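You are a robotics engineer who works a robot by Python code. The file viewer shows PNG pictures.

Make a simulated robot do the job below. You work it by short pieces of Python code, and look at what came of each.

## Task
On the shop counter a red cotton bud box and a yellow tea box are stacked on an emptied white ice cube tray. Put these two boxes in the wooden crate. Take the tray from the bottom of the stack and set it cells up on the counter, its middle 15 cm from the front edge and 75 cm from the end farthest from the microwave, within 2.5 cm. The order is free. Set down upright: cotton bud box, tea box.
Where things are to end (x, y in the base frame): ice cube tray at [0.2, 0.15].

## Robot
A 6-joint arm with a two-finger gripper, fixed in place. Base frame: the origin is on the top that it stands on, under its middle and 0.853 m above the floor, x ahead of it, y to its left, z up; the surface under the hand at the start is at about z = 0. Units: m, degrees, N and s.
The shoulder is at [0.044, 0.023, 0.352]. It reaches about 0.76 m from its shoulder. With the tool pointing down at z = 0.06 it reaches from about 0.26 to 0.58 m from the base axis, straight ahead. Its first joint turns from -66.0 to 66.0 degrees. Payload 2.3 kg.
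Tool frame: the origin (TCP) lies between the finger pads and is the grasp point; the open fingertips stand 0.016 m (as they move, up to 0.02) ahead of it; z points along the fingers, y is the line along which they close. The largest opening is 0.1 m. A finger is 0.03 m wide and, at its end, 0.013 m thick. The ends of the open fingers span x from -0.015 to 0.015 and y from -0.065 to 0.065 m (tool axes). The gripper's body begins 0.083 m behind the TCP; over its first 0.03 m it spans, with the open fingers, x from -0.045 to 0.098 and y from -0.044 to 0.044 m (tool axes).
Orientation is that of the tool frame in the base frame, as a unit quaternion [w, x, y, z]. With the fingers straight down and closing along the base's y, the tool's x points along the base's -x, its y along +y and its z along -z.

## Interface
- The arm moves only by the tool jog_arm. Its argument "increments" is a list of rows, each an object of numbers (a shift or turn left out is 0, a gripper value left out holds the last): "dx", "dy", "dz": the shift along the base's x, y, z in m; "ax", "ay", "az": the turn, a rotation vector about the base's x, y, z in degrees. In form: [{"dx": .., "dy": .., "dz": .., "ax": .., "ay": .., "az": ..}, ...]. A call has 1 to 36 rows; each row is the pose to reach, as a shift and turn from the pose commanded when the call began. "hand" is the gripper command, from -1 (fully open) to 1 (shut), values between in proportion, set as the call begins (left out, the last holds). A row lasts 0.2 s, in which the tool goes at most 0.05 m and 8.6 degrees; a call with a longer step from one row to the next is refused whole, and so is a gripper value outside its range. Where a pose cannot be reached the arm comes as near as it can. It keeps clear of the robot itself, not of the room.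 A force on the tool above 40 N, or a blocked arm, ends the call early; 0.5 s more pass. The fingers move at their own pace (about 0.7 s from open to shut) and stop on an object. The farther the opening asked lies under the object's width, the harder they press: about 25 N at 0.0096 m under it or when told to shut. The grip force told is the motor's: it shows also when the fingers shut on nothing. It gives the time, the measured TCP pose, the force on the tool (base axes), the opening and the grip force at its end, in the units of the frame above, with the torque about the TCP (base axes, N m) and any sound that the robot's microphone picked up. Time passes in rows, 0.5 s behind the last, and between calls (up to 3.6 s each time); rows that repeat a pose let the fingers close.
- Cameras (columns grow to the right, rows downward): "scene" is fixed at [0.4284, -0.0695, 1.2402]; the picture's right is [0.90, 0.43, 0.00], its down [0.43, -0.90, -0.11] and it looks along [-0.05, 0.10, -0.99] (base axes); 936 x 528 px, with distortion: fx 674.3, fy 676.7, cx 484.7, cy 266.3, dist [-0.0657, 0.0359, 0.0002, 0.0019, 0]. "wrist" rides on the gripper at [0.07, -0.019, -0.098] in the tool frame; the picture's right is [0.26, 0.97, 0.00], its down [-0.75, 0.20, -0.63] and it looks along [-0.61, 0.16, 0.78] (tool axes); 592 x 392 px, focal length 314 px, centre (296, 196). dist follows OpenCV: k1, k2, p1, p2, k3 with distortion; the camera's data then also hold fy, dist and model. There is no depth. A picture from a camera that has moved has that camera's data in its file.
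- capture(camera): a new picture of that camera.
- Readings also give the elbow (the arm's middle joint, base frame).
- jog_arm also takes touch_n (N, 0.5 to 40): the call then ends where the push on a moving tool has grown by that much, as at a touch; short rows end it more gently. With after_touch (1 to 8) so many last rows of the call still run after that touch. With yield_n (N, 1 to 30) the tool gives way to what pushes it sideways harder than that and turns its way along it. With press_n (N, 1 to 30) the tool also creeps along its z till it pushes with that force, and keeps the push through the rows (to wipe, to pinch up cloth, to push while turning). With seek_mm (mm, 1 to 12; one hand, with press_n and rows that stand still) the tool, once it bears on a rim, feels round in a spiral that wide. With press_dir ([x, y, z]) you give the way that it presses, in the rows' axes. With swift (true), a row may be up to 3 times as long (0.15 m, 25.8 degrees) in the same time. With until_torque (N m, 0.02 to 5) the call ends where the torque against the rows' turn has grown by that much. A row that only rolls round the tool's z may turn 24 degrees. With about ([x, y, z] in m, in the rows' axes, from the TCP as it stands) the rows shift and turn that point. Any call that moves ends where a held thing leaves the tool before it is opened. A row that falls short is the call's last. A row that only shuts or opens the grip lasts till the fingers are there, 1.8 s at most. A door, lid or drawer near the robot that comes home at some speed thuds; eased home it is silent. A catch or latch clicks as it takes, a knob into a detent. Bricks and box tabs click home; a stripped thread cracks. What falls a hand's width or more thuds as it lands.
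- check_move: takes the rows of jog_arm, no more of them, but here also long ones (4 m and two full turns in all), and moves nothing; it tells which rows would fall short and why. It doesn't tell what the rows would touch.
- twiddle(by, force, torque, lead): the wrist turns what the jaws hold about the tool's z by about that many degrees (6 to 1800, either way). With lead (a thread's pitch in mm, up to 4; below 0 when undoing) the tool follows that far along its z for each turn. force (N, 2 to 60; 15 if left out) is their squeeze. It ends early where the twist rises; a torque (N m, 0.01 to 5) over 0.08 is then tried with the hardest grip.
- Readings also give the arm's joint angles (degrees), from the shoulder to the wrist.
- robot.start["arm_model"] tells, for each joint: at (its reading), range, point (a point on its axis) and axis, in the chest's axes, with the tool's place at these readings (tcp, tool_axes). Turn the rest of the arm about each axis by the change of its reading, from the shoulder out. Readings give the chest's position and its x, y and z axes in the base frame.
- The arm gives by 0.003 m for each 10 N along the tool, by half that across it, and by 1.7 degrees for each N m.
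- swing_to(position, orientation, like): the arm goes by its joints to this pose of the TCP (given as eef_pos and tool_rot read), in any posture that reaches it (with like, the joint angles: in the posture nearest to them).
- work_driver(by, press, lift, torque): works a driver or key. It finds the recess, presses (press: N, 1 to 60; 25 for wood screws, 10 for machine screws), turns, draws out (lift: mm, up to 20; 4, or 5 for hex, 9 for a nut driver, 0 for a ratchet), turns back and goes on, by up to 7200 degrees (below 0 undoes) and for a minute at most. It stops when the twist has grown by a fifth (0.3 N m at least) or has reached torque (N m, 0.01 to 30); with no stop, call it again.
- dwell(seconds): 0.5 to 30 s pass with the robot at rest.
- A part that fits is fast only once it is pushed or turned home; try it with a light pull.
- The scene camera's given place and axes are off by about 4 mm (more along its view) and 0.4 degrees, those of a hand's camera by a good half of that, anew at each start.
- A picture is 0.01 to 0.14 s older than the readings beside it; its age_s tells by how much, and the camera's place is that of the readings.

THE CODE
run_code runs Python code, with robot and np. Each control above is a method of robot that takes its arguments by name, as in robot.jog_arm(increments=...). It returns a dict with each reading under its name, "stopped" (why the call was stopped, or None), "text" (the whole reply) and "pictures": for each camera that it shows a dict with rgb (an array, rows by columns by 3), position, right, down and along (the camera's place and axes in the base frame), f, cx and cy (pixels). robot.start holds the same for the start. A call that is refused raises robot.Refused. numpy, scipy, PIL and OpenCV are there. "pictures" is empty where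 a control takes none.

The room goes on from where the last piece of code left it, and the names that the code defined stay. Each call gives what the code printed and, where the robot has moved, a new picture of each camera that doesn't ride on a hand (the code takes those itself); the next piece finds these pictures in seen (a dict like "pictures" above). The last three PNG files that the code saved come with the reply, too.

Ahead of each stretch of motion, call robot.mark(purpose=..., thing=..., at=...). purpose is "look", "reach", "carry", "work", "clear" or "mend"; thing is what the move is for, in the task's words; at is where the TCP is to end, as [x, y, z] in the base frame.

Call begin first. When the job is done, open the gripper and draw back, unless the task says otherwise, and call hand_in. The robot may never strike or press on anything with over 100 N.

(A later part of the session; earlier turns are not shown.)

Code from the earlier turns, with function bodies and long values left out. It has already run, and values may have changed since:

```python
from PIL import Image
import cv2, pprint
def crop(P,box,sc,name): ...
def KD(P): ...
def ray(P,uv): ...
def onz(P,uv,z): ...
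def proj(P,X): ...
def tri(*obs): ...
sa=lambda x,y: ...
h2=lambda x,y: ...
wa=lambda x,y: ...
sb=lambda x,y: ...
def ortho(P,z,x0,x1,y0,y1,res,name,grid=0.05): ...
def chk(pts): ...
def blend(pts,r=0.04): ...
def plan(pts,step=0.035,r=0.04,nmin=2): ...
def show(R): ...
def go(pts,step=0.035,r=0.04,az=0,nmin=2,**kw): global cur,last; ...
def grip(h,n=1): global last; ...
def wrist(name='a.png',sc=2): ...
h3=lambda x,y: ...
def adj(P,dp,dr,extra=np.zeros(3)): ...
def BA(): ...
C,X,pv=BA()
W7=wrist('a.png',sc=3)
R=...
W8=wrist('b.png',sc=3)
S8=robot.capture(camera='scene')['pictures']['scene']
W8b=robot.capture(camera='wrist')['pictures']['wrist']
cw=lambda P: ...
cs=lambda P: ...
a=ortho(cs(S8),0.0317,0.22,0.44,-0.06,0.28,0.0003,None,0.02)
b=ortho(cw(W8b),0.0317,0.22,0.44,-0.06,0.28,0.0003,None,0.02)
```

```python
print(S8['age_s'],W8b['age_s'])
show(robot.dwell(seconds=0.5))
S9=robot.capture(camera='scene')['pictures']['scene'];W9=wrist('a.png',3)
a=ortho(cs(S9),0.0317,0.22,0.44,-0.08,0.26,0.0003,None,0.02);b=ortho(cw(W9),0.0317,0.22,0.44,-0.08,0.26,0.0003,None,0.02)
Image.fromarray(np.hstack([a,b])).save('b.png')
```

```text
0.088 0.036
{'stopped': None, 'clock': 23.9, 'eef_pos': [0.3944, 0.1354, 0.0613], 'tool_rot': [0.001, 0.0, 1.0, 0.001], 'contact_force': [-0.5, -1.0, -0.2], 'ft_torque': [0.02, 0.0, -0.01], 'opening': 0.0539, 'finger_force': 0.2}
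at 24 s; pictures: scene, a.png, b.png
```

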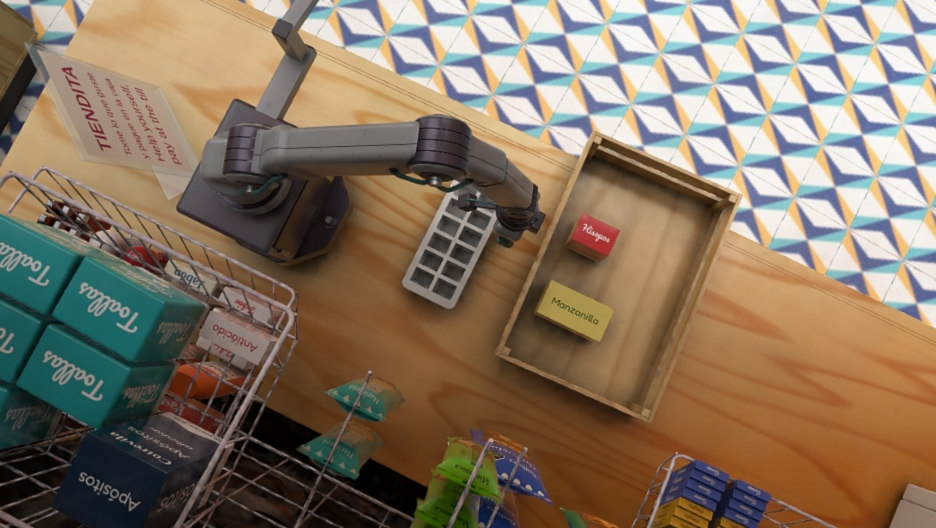

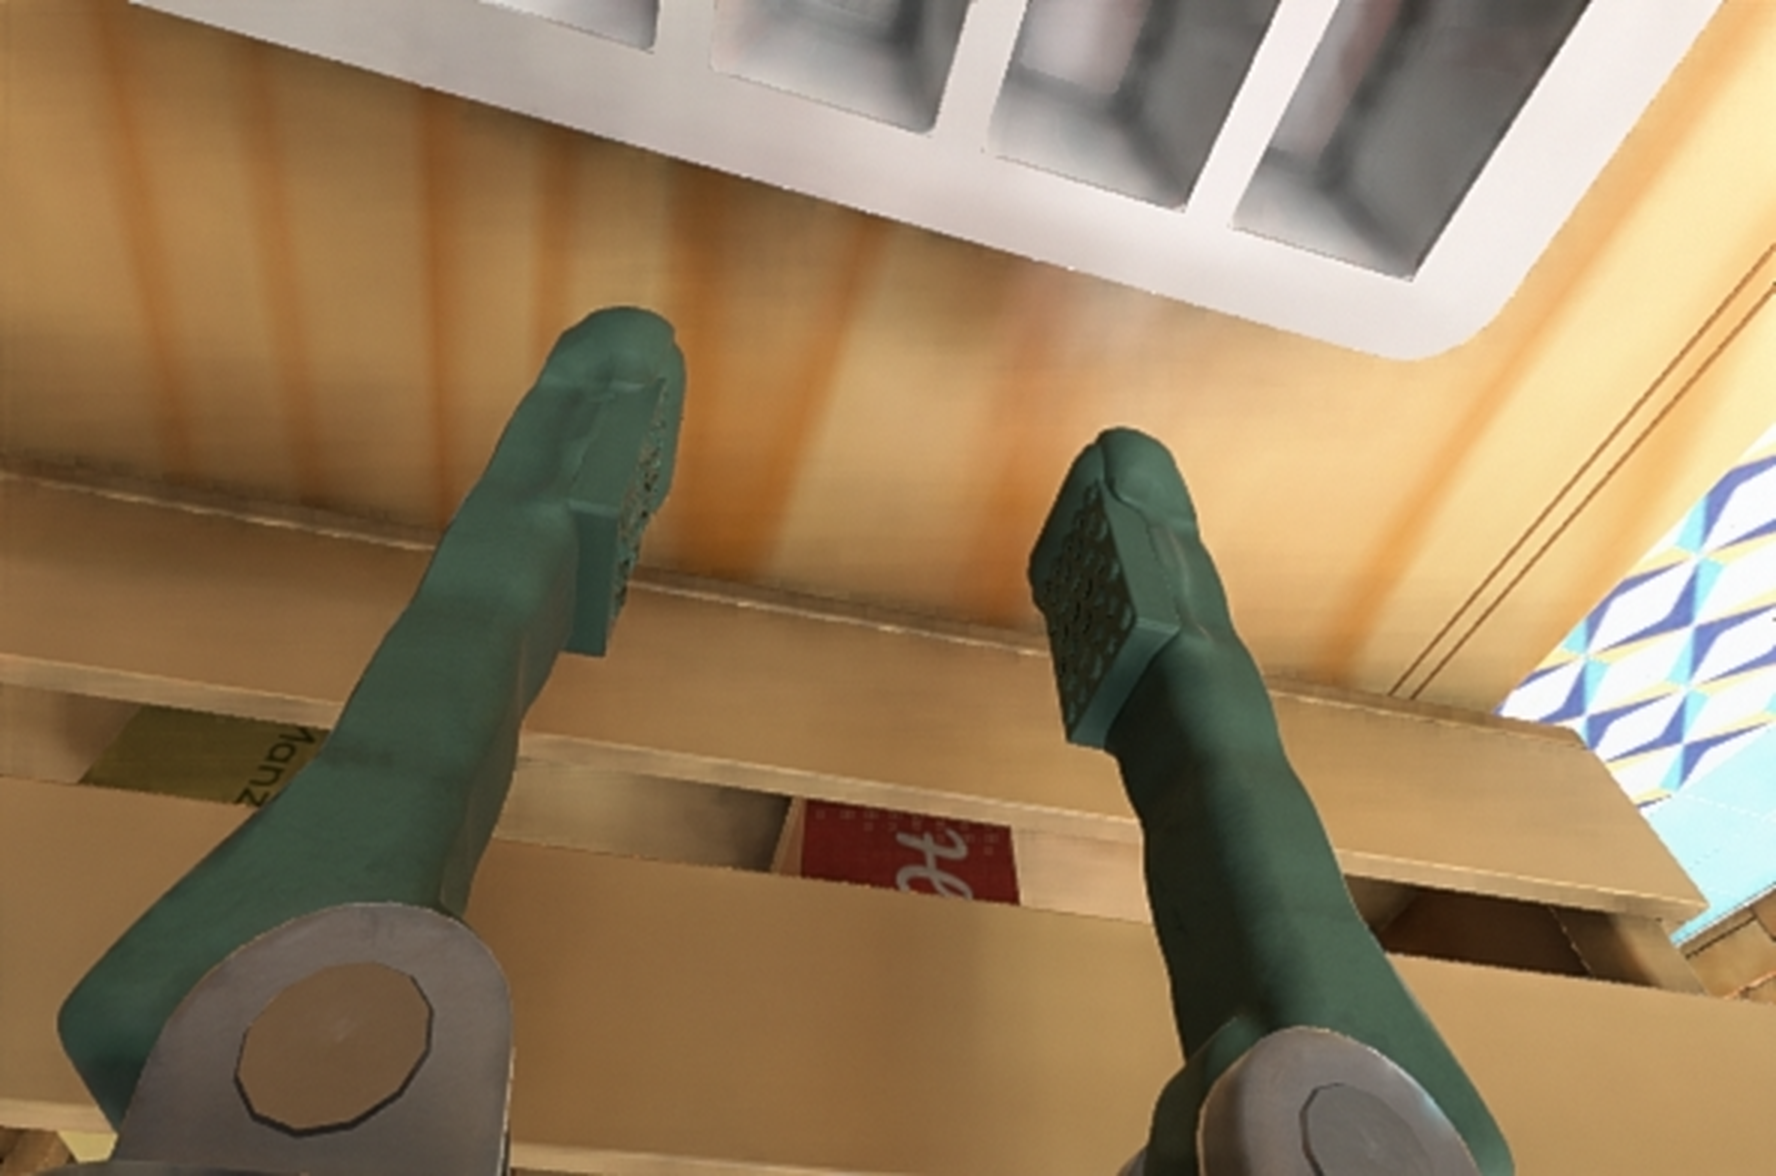

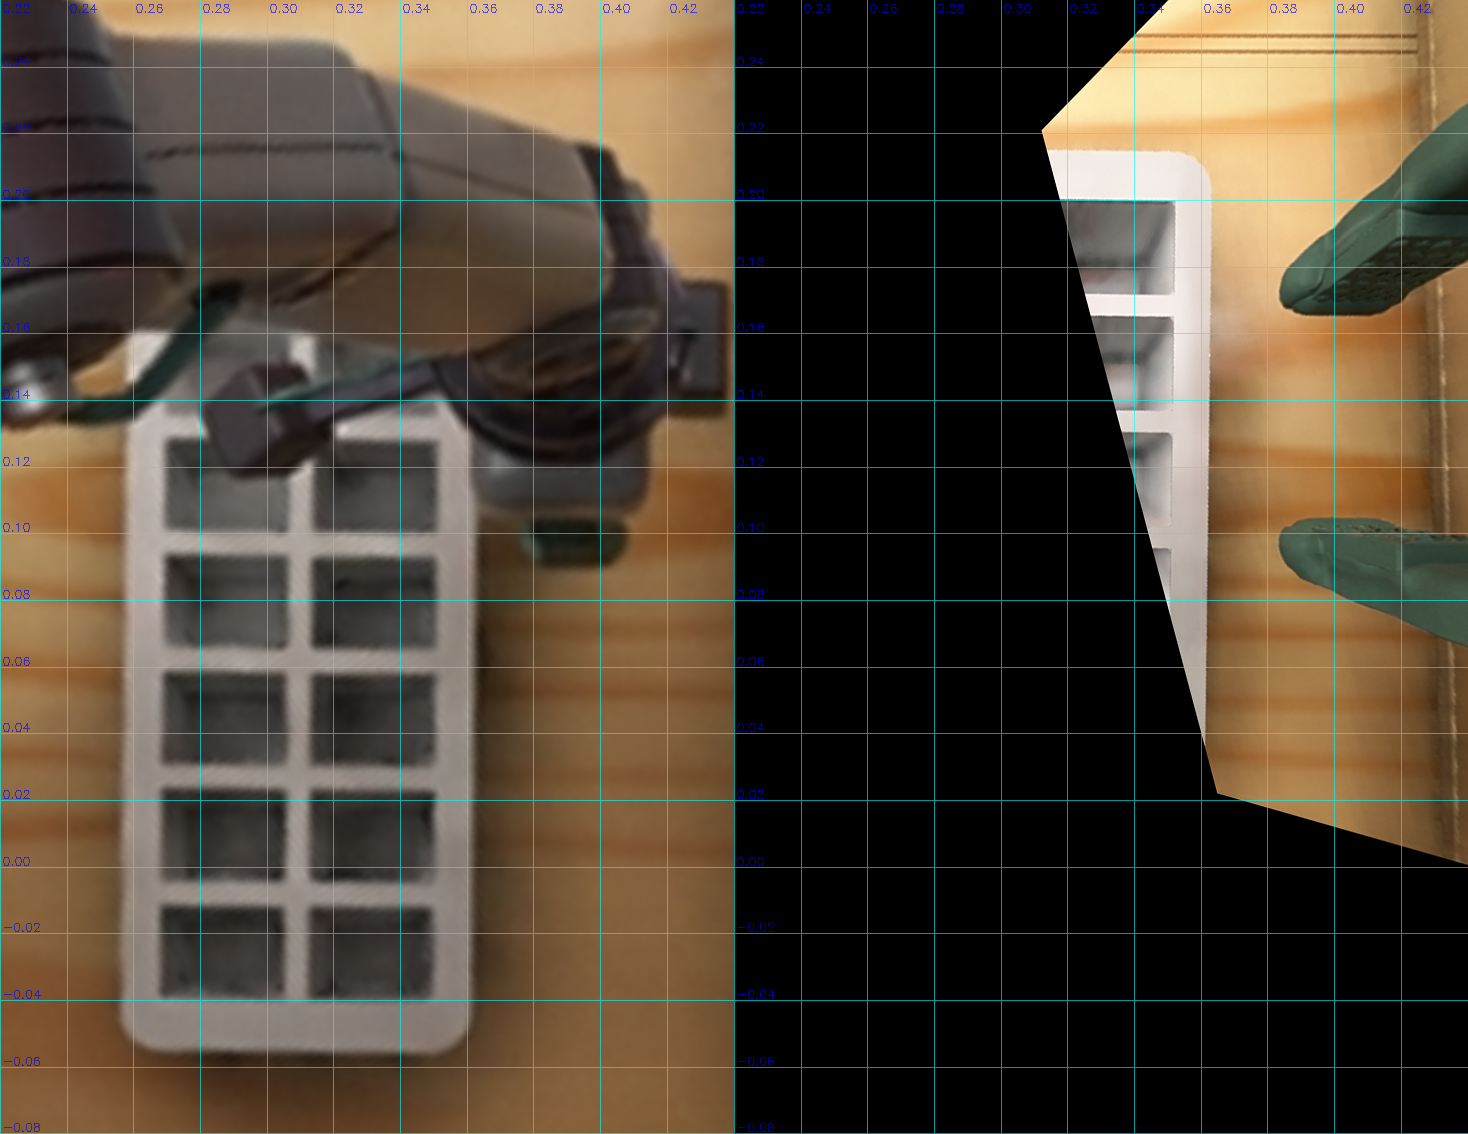

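```python
chk([(0.332,0.081,0.06),(0.332,0.081,0.03),(0.332,0.081,0.06),(0.222,0.15,0.06),(0.222,0.15,0.025),(0.222,0.15,0.18)])
robot.mark(purpose='reach',thing='white ice cube tray',at=[0.332,0.081,0.032])
R=go([(0.355,0.101,0.072),(0.332,0.081,0.059)],step=0.03,az=-0.65)
W10=wrist('a.png',3)
ortho(cw(W10),0.0317,0.26,0.38,0.0,0.2,0.0002,'b.png',0.01)
print(W10['position'],R['joint angles'])
```

```text
every row is in reach
{'stopped': None, 'clock': 25.3, 'eef_pos': [0.331, 0.081, 0.0594], 'tool_rot': [0.002, 0.004, 1.0, 0.001], 'contact_force': [-0.2, 0.3, 0.0], 'ft_torque': [-0.02, -0.04, -0.01], 'opening': 0.0539, 'finger_force': 0.1}
[0.2595 0.0625 0.1561] [-13.8, 52.1, 0.0, 124.8, 2.2, 2.8, 12.1]
at 25 s; pictures: scene, a.png, b.png
```

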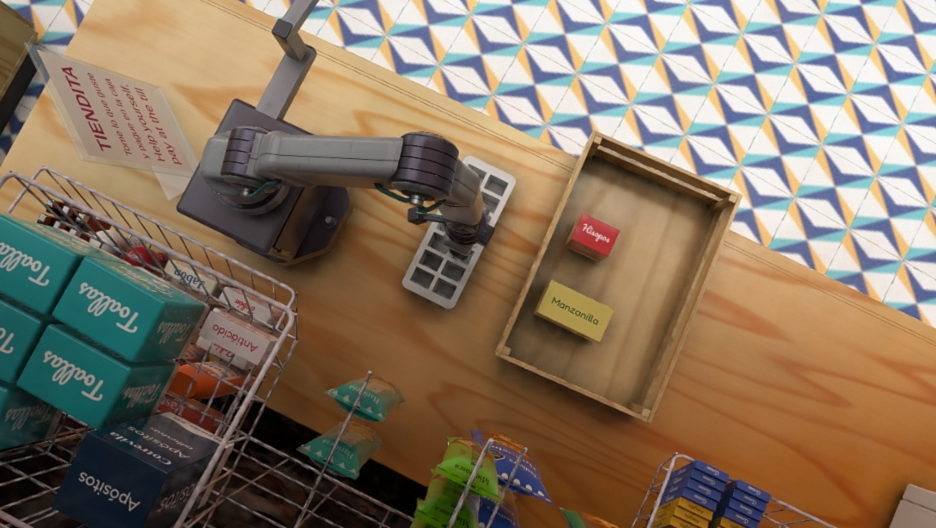

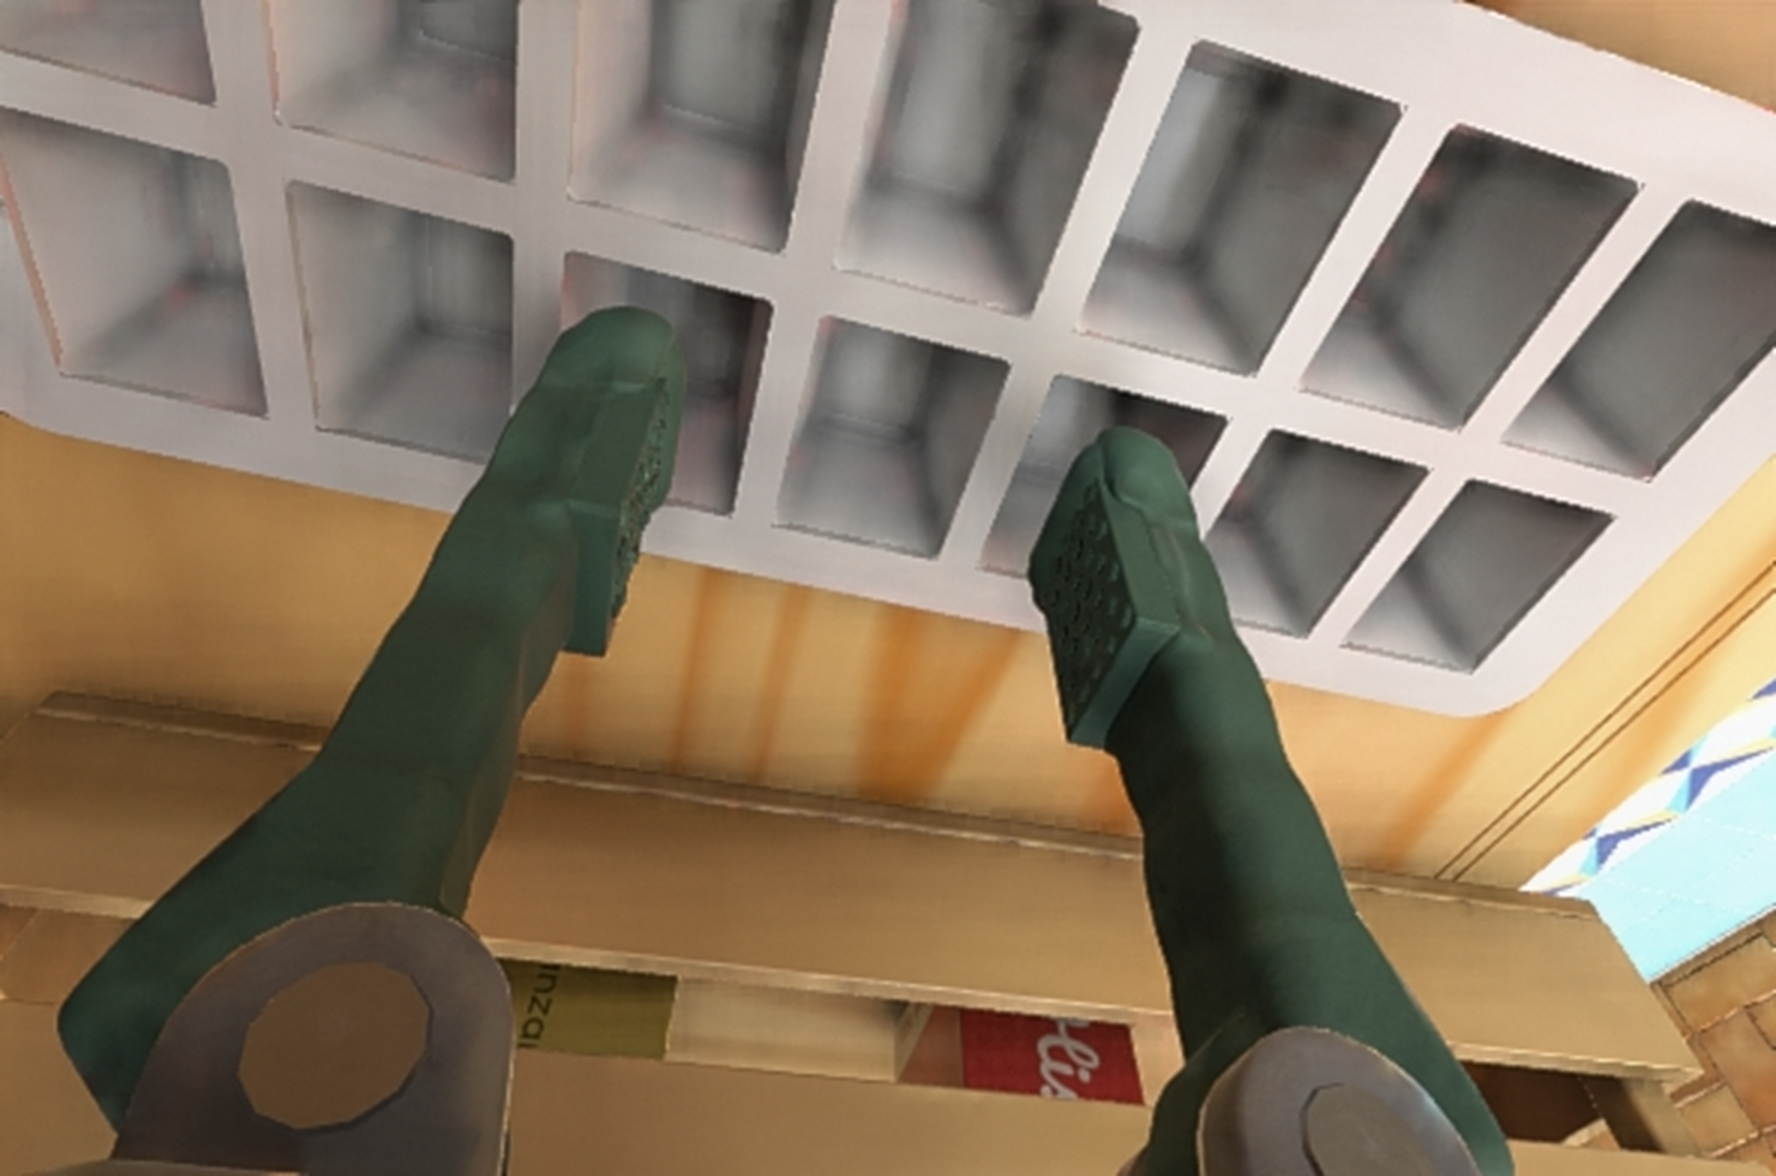

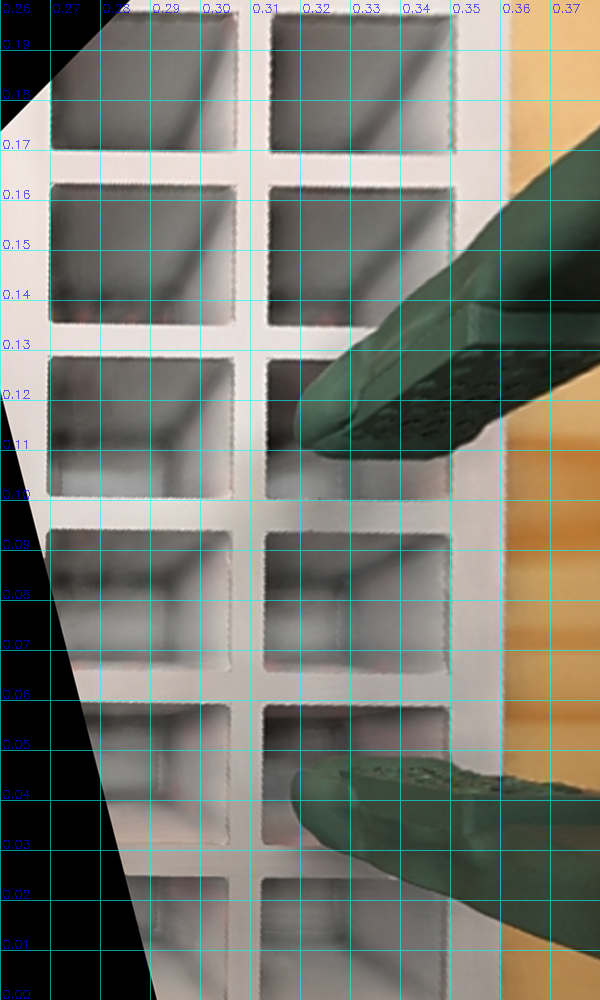

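```python
robot.mark(purpose='reach',thing='white ice cube tray',at=[0.333,0.083,0.034])
R=go([(0.3335,0.0832,0.051),(0.3335,0.0832,0.034)],step=0.005,r=0.004,touch_n=4)
print(R['joint angles'])
W11=wrist('a.png',3)
```

```text
{'stopped': None, 'clock': 27.3, 'eef_pos': [0.3333, 0.0831, 0.0331], 'tool_rot': [0.002, 0.005, 1.0, 0.001], 'contact_force': [-0.5, -0.7, -0.2], 'ft_torque': [0.03, 0.02, -0.01], 'opening': 0.0539, 'finger_force': 0.0}
[-14.0, 57.7, 0.0, 121.9, 4.2, 0.2, 10.3]
at 27 s; pictures: scene, a.png
```

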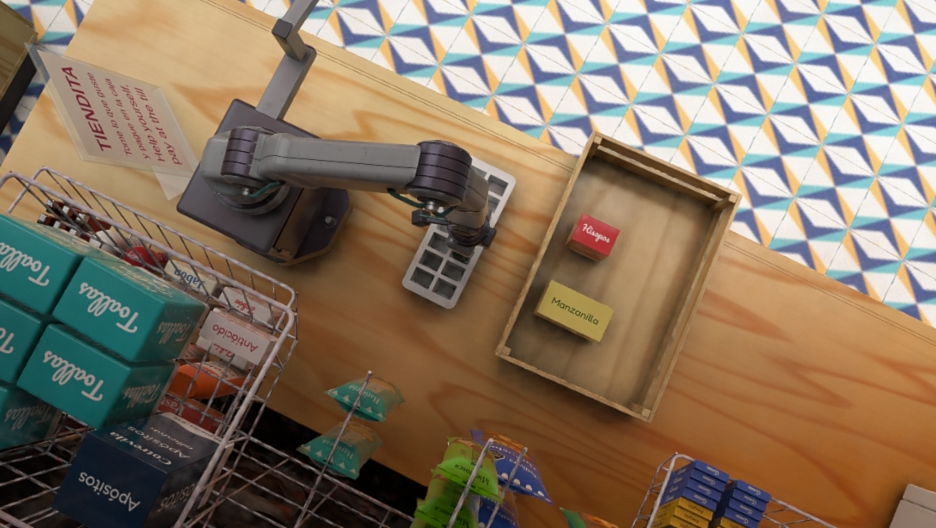

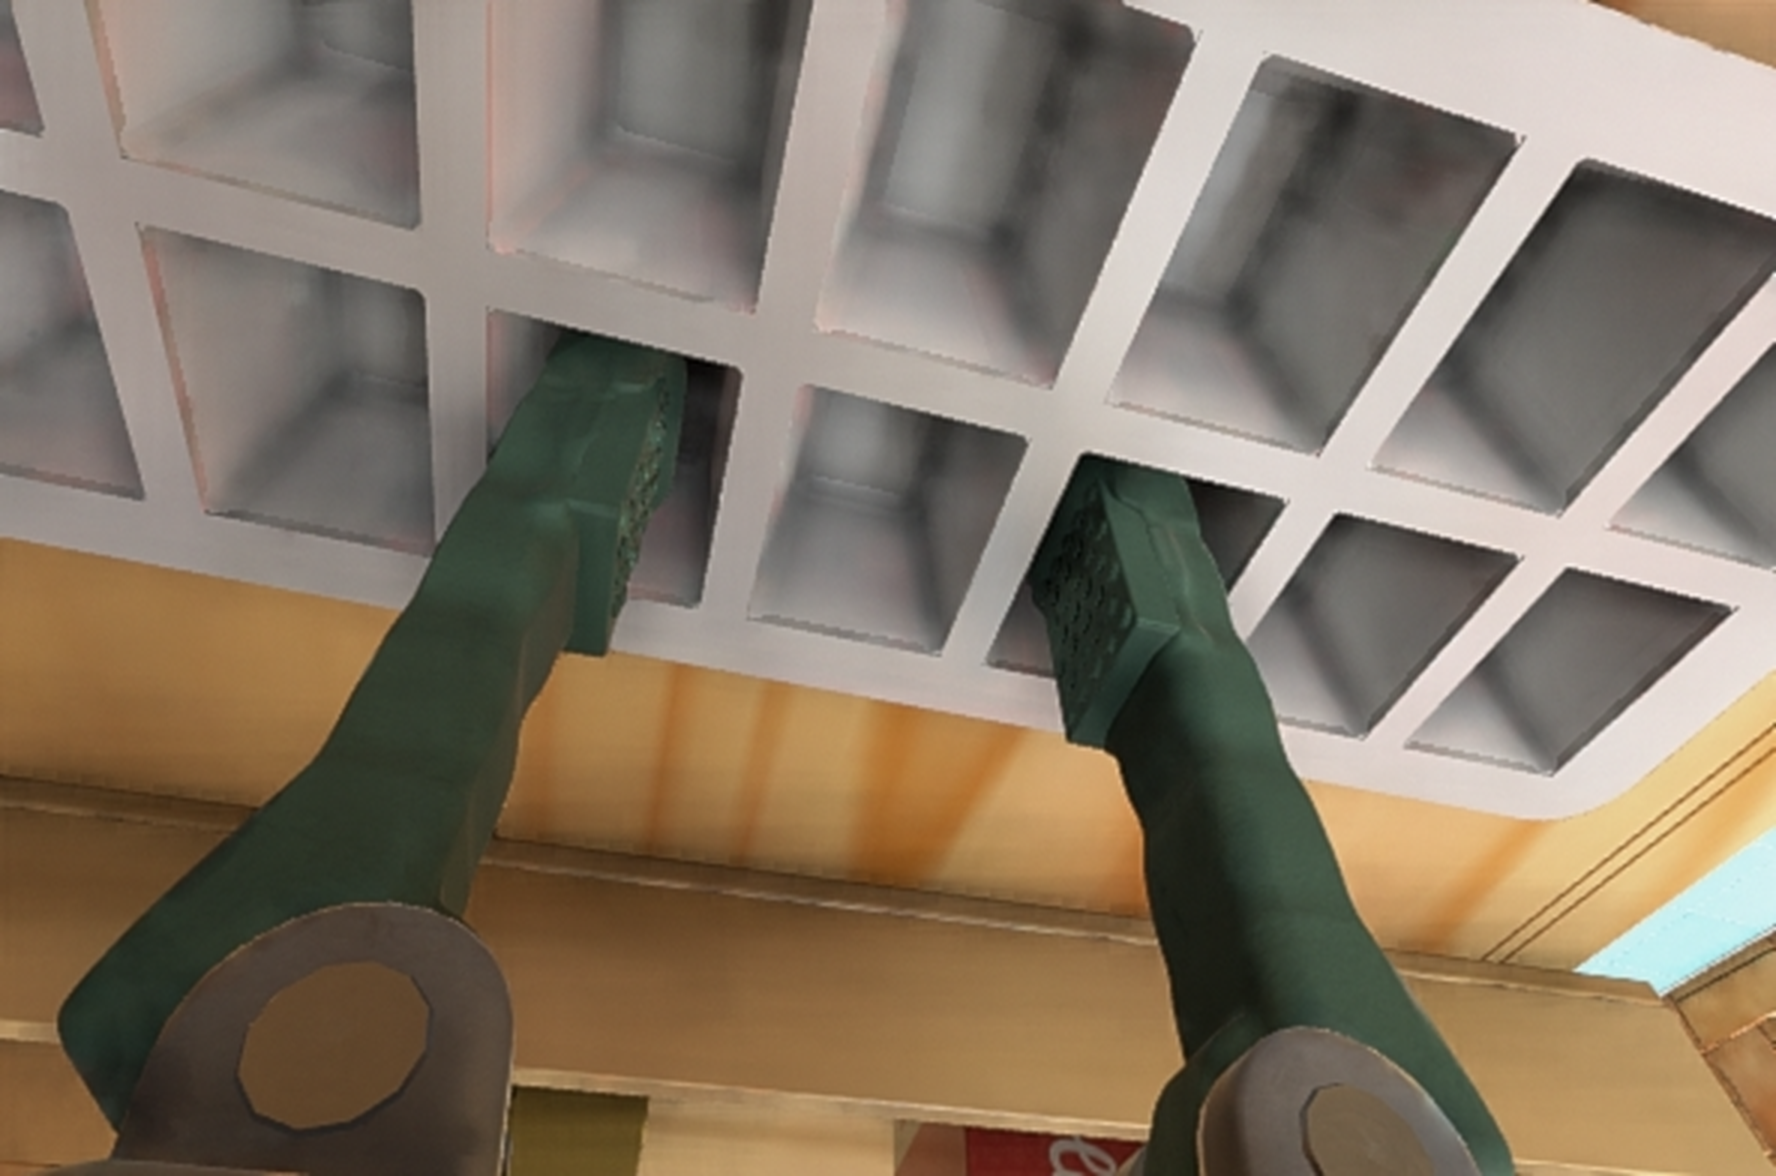

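```python
R=grip(0.38)
W12=wrist('a.png',3)
P,u=plan([(0.3335,0.0832,0.066),(0.2235,0.1505,0.066),(0.2235,0.1505,0.044)],0.02,0.02)
chk(P);print(len(P))
```

```text
{'stopped': None, 'clock': 27.8, 'eef_pos': [0.3334, 0.0831, 0.033], 'tool_rot': [0.002, 0.005, 1.0, 0.001], 'contact_force': [-0.4, 0.5, 0.2], 'ft_torque': [-0.02, -0.01, 0.03], 'opening': 0.0399, 'finger_force': 21.1}
every row is in reach
11
at 28 s; pictures: scene, a.png
```

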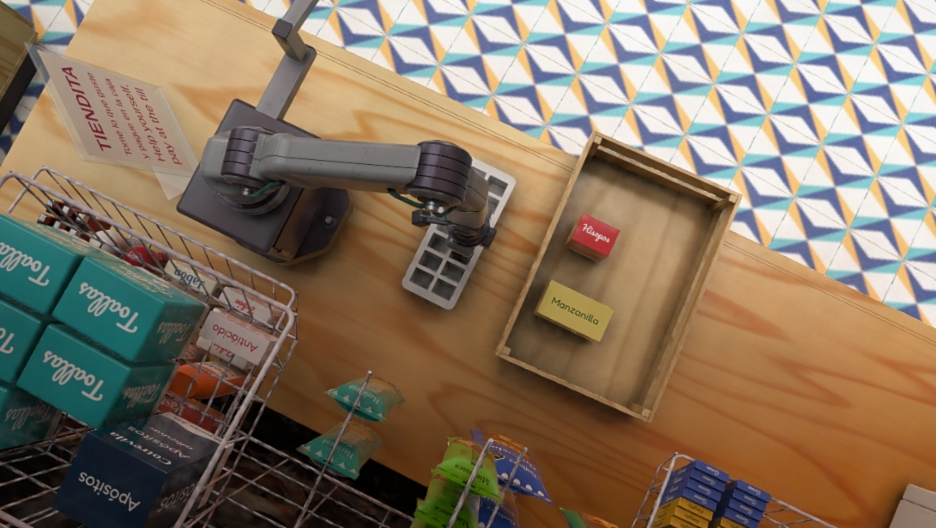

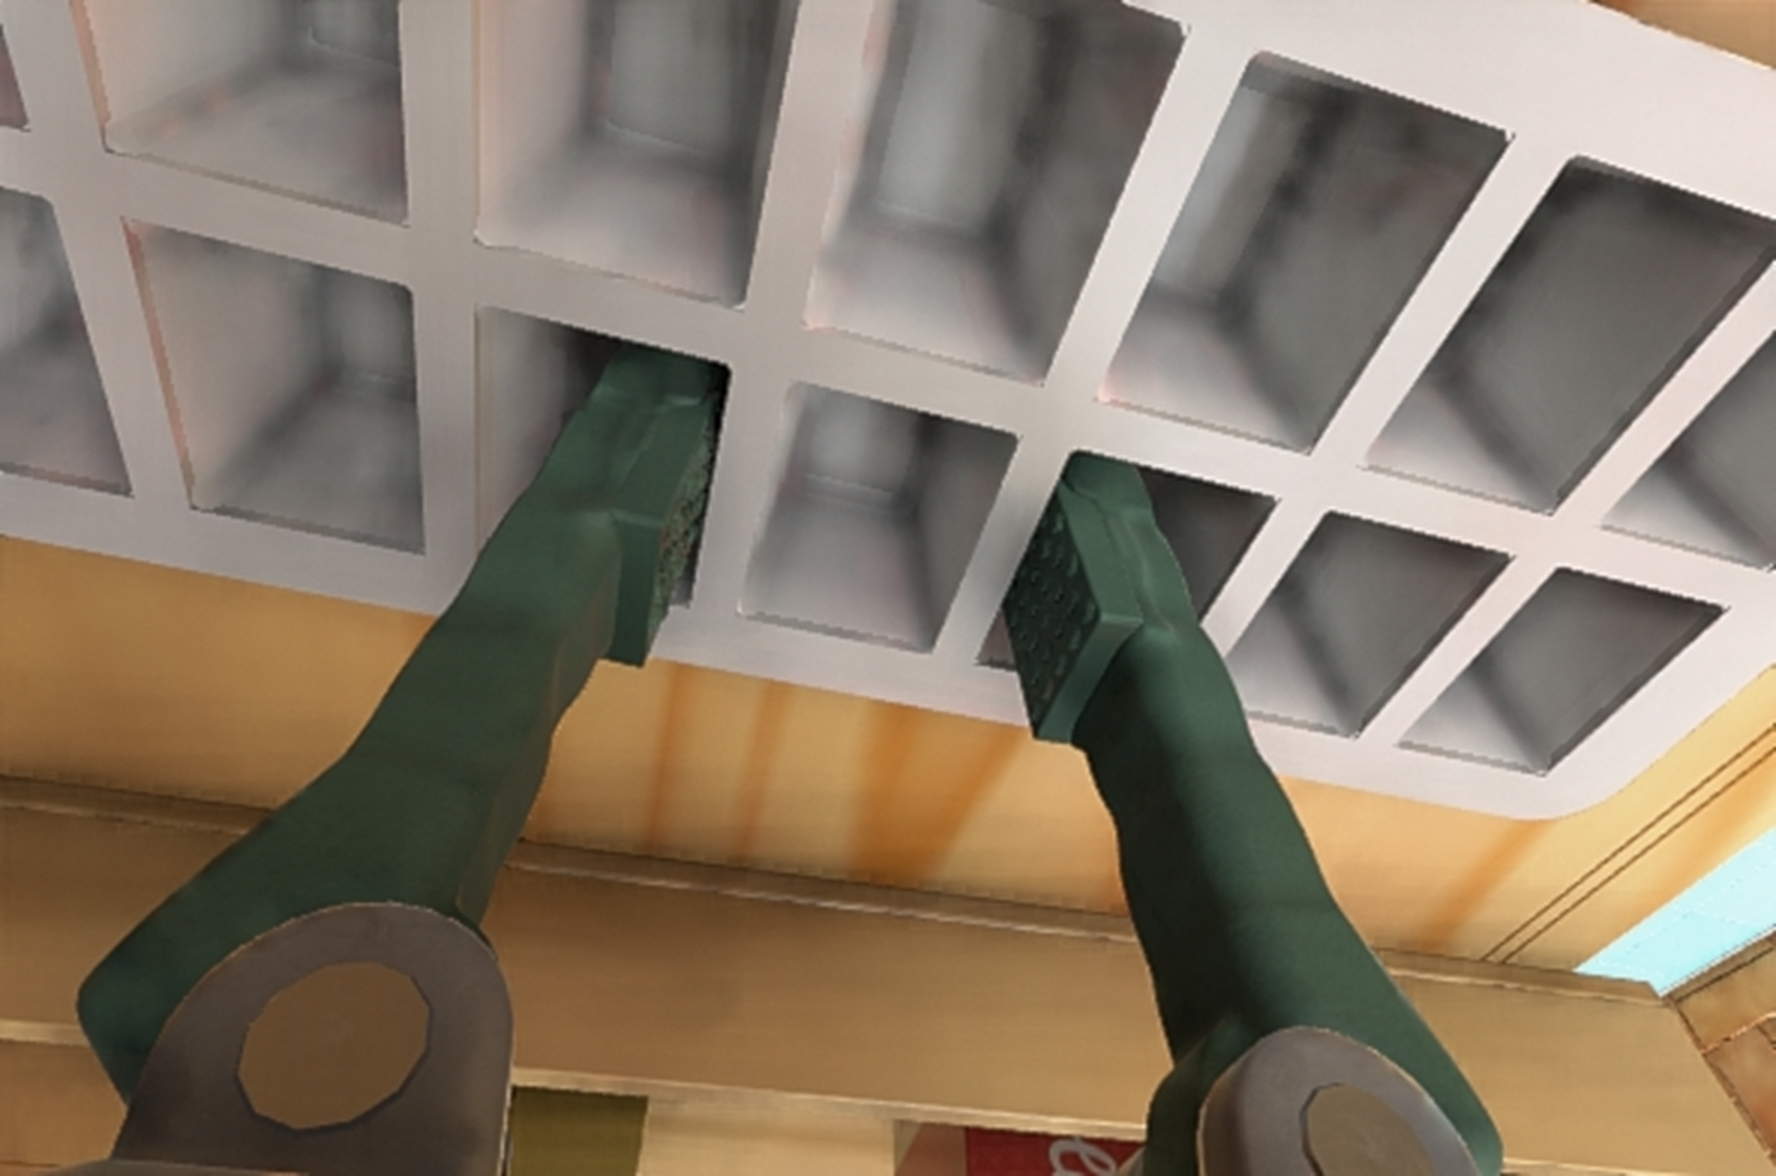

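```python
robot.mark(purpose='carry',thing='white ice cube tray',at=[0.2235,0.152,0.034])
R=go([(0.3335,0.0832,0.07),(0.2235,0.152,0.07),(0.2235,0.152,0.044)],step=0.022,r=0.022,az=0.65)
print(R['joint angles'])
W13=wrist('a.png',2)
if not R['stopped'] and R['opening']>0.036:
    R=go([(0.2235,0.152,0.027)],step=0.003,touch_n=3)
    W14=wrist('b.png',2)
```

```text
{'stopped': None, 'clock': 30.3, 'eef_pos': [0.2237, 0.1534, 0.0445], 'tool_rot': [-0.001, 0.001, 1.0, 0.001], 'contact_force': [0.8, 0.6, -0.4], 'ft_torque': [0.0, 0.0, -0.01], 'opening': 0.0399, 'finger_force': 21.1}
[-34.3, 55.6, 0.0, 139.7, -0.5, -15.2, 34.8]
{'stopped': "stopped in row 7: the force on the tool changed by as much as was asked; the commanded pose now lies on the row's line, as far along as the tool got", 'clock': 32.2, 'eef_pos': [0.2238, 0.1527, 0.0325], 'tool_rot': [0.0, 0.001, 1.0, 0.001], 'contact_force': [0.1, 0.6, 1.0], 'ft_torque': [0.1, -0.02, 0.02], 'opening': 0.0399, 'finger_force': 21.1}
at 32 s; pictures: scene, a.png, b.png
```

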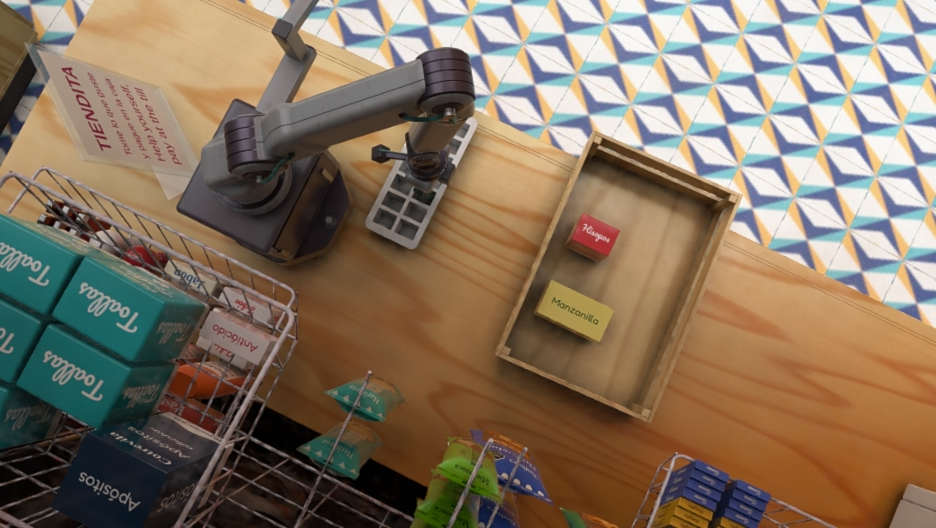

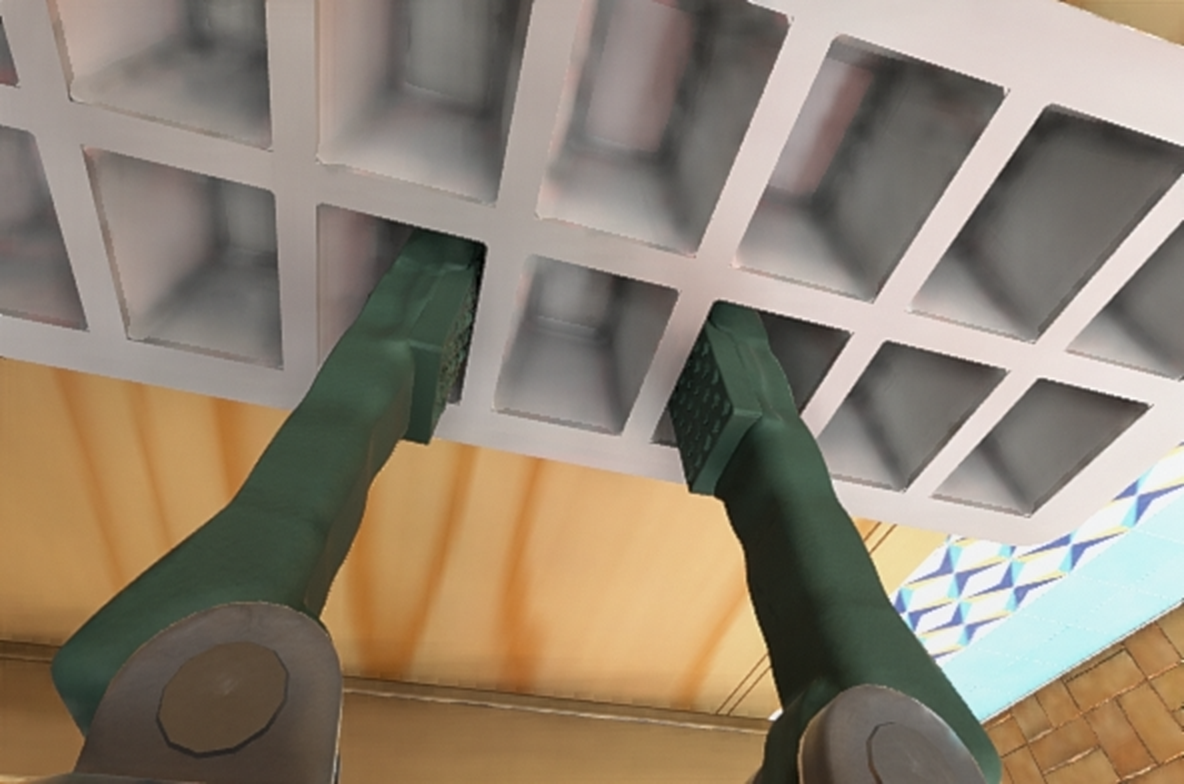

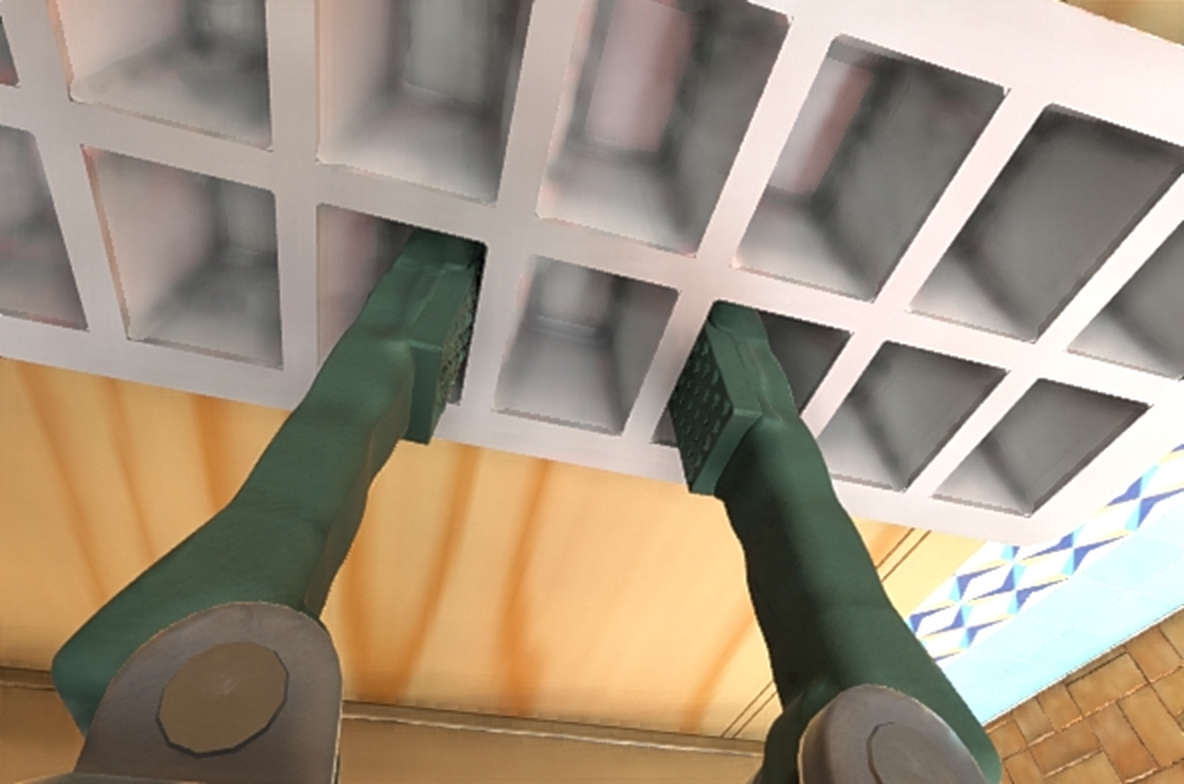

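```python
cur=np.array([0.2235,0.152,0.0325])
chk([(0.2235,0.152,0.08),(0.24,0.155,0.2)])
robot.mark(purpose='clear',thing='white ice cube tray',at=[0.24,0.155,0.2])
grip(-0.03)
R=go([(0.2235,0.152,0.075)],step=0.02)
if not R['stopped']: R=go([(0.24,0.155,0.2)],step=0.04,hand=-1)
S15=robot.capture(camera='scene')['pictures']['scene'];W15=wrist('a.png',2)
a=ortho(cs(S15),0.0317,0.1,0.3,-0.02,0.33,0.0004,None,0.05);b=ortho(cw(W15),0.0317,0.1,0.3,-0.02,0.33,0.0004,None,0.05)
Image.fromarray(np.hstack([a,b])).save('b.png')
```

```text
every row is in reach
{'stopped': None, 'clock': 32.7, 'eef_pos': [0.2238, 0.1526, 0.0324], 'tool_rot': [0.0, 0.001, 1.0, 0.001], 'contact_force': [0.9, -0.2, -1.2], 'ft_torque': [-0.04, 0.02, 0.01], 'opening': 0.0506, 'finger_force': 0.1}
{'stopped': None, 'clock': 33.8, 'eef_pos': [0.2228, 0.1519, 0.0749], 'tool_rot': [0.0, 0.001, 1.0, 0.001], 'contact_force': [0.8, -0.5, 0.1], 'ft_torque': [-0.02, -0.01, -0.02], 'opening': 0.0506, 'finger_force': 0.1}
{'stopped': None, 'clock': 35.4, 'eef_pos': [0.2392, 0.1549, 0.2004], 'tool_rot': [0.0, 0.001, 1.0, 0.001], 'contact_force': [0.8, 0.6, -0.1], 'ft_torque': [-0.02, -0.01, 0.04], 'opening': 0.0999, 'finger_force': 0.1}
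at 35 s; pictures: scene, a.png, b.png
```

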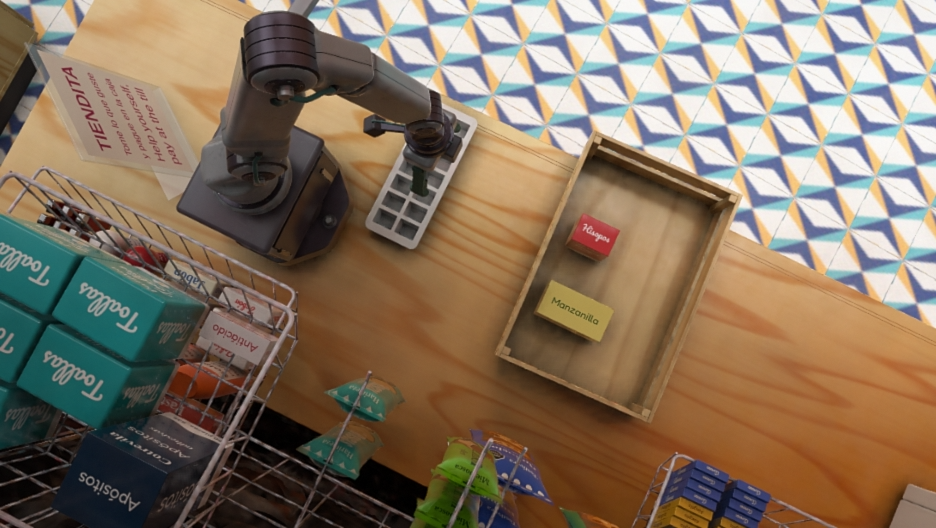

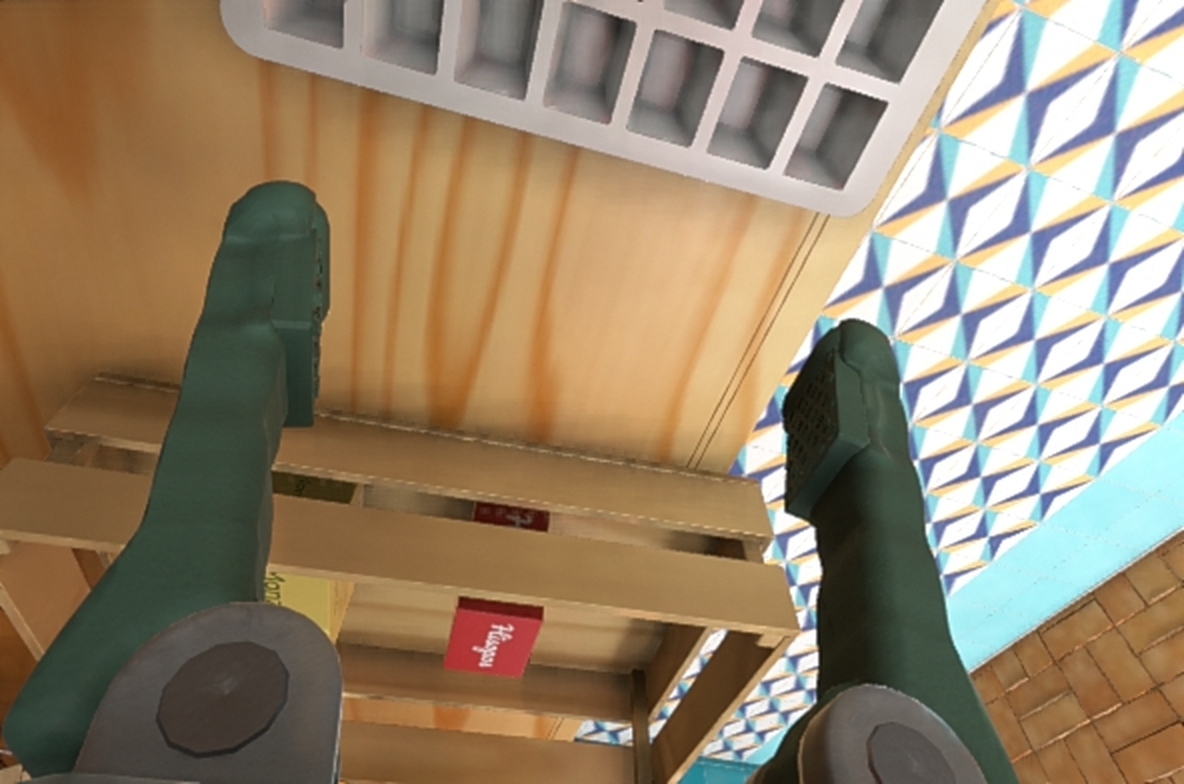

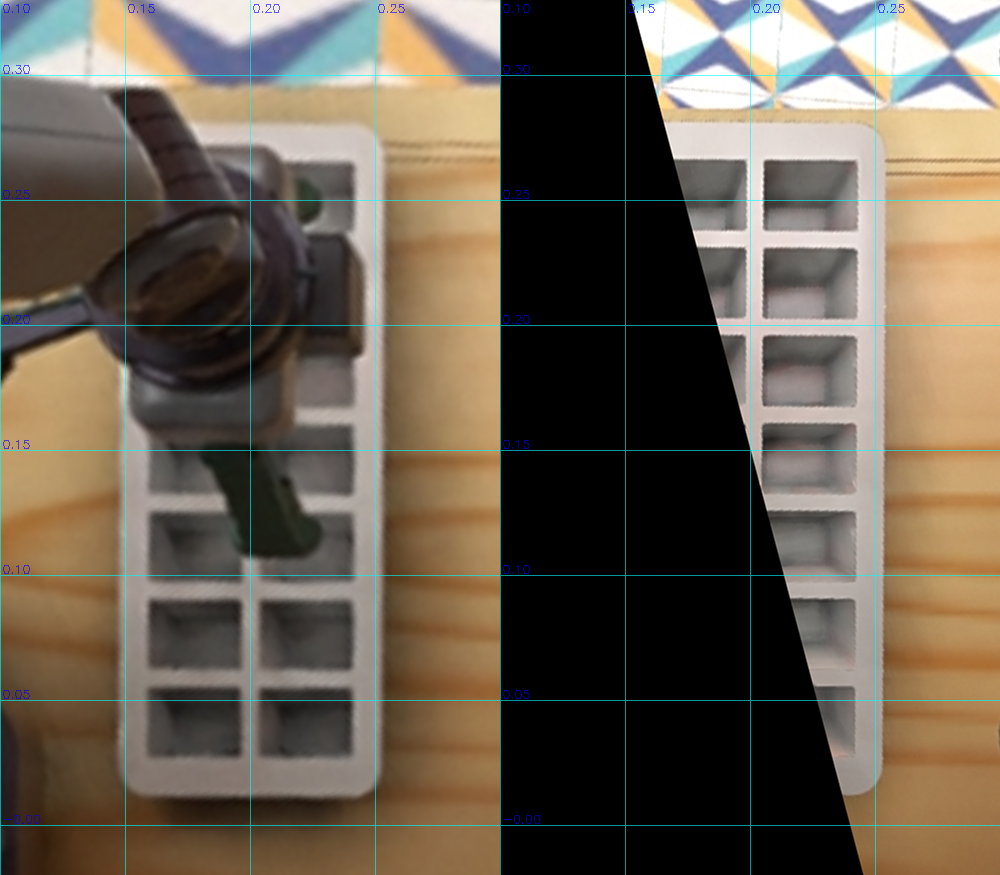

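Request:
hand_in()

```text
Handed in.
```

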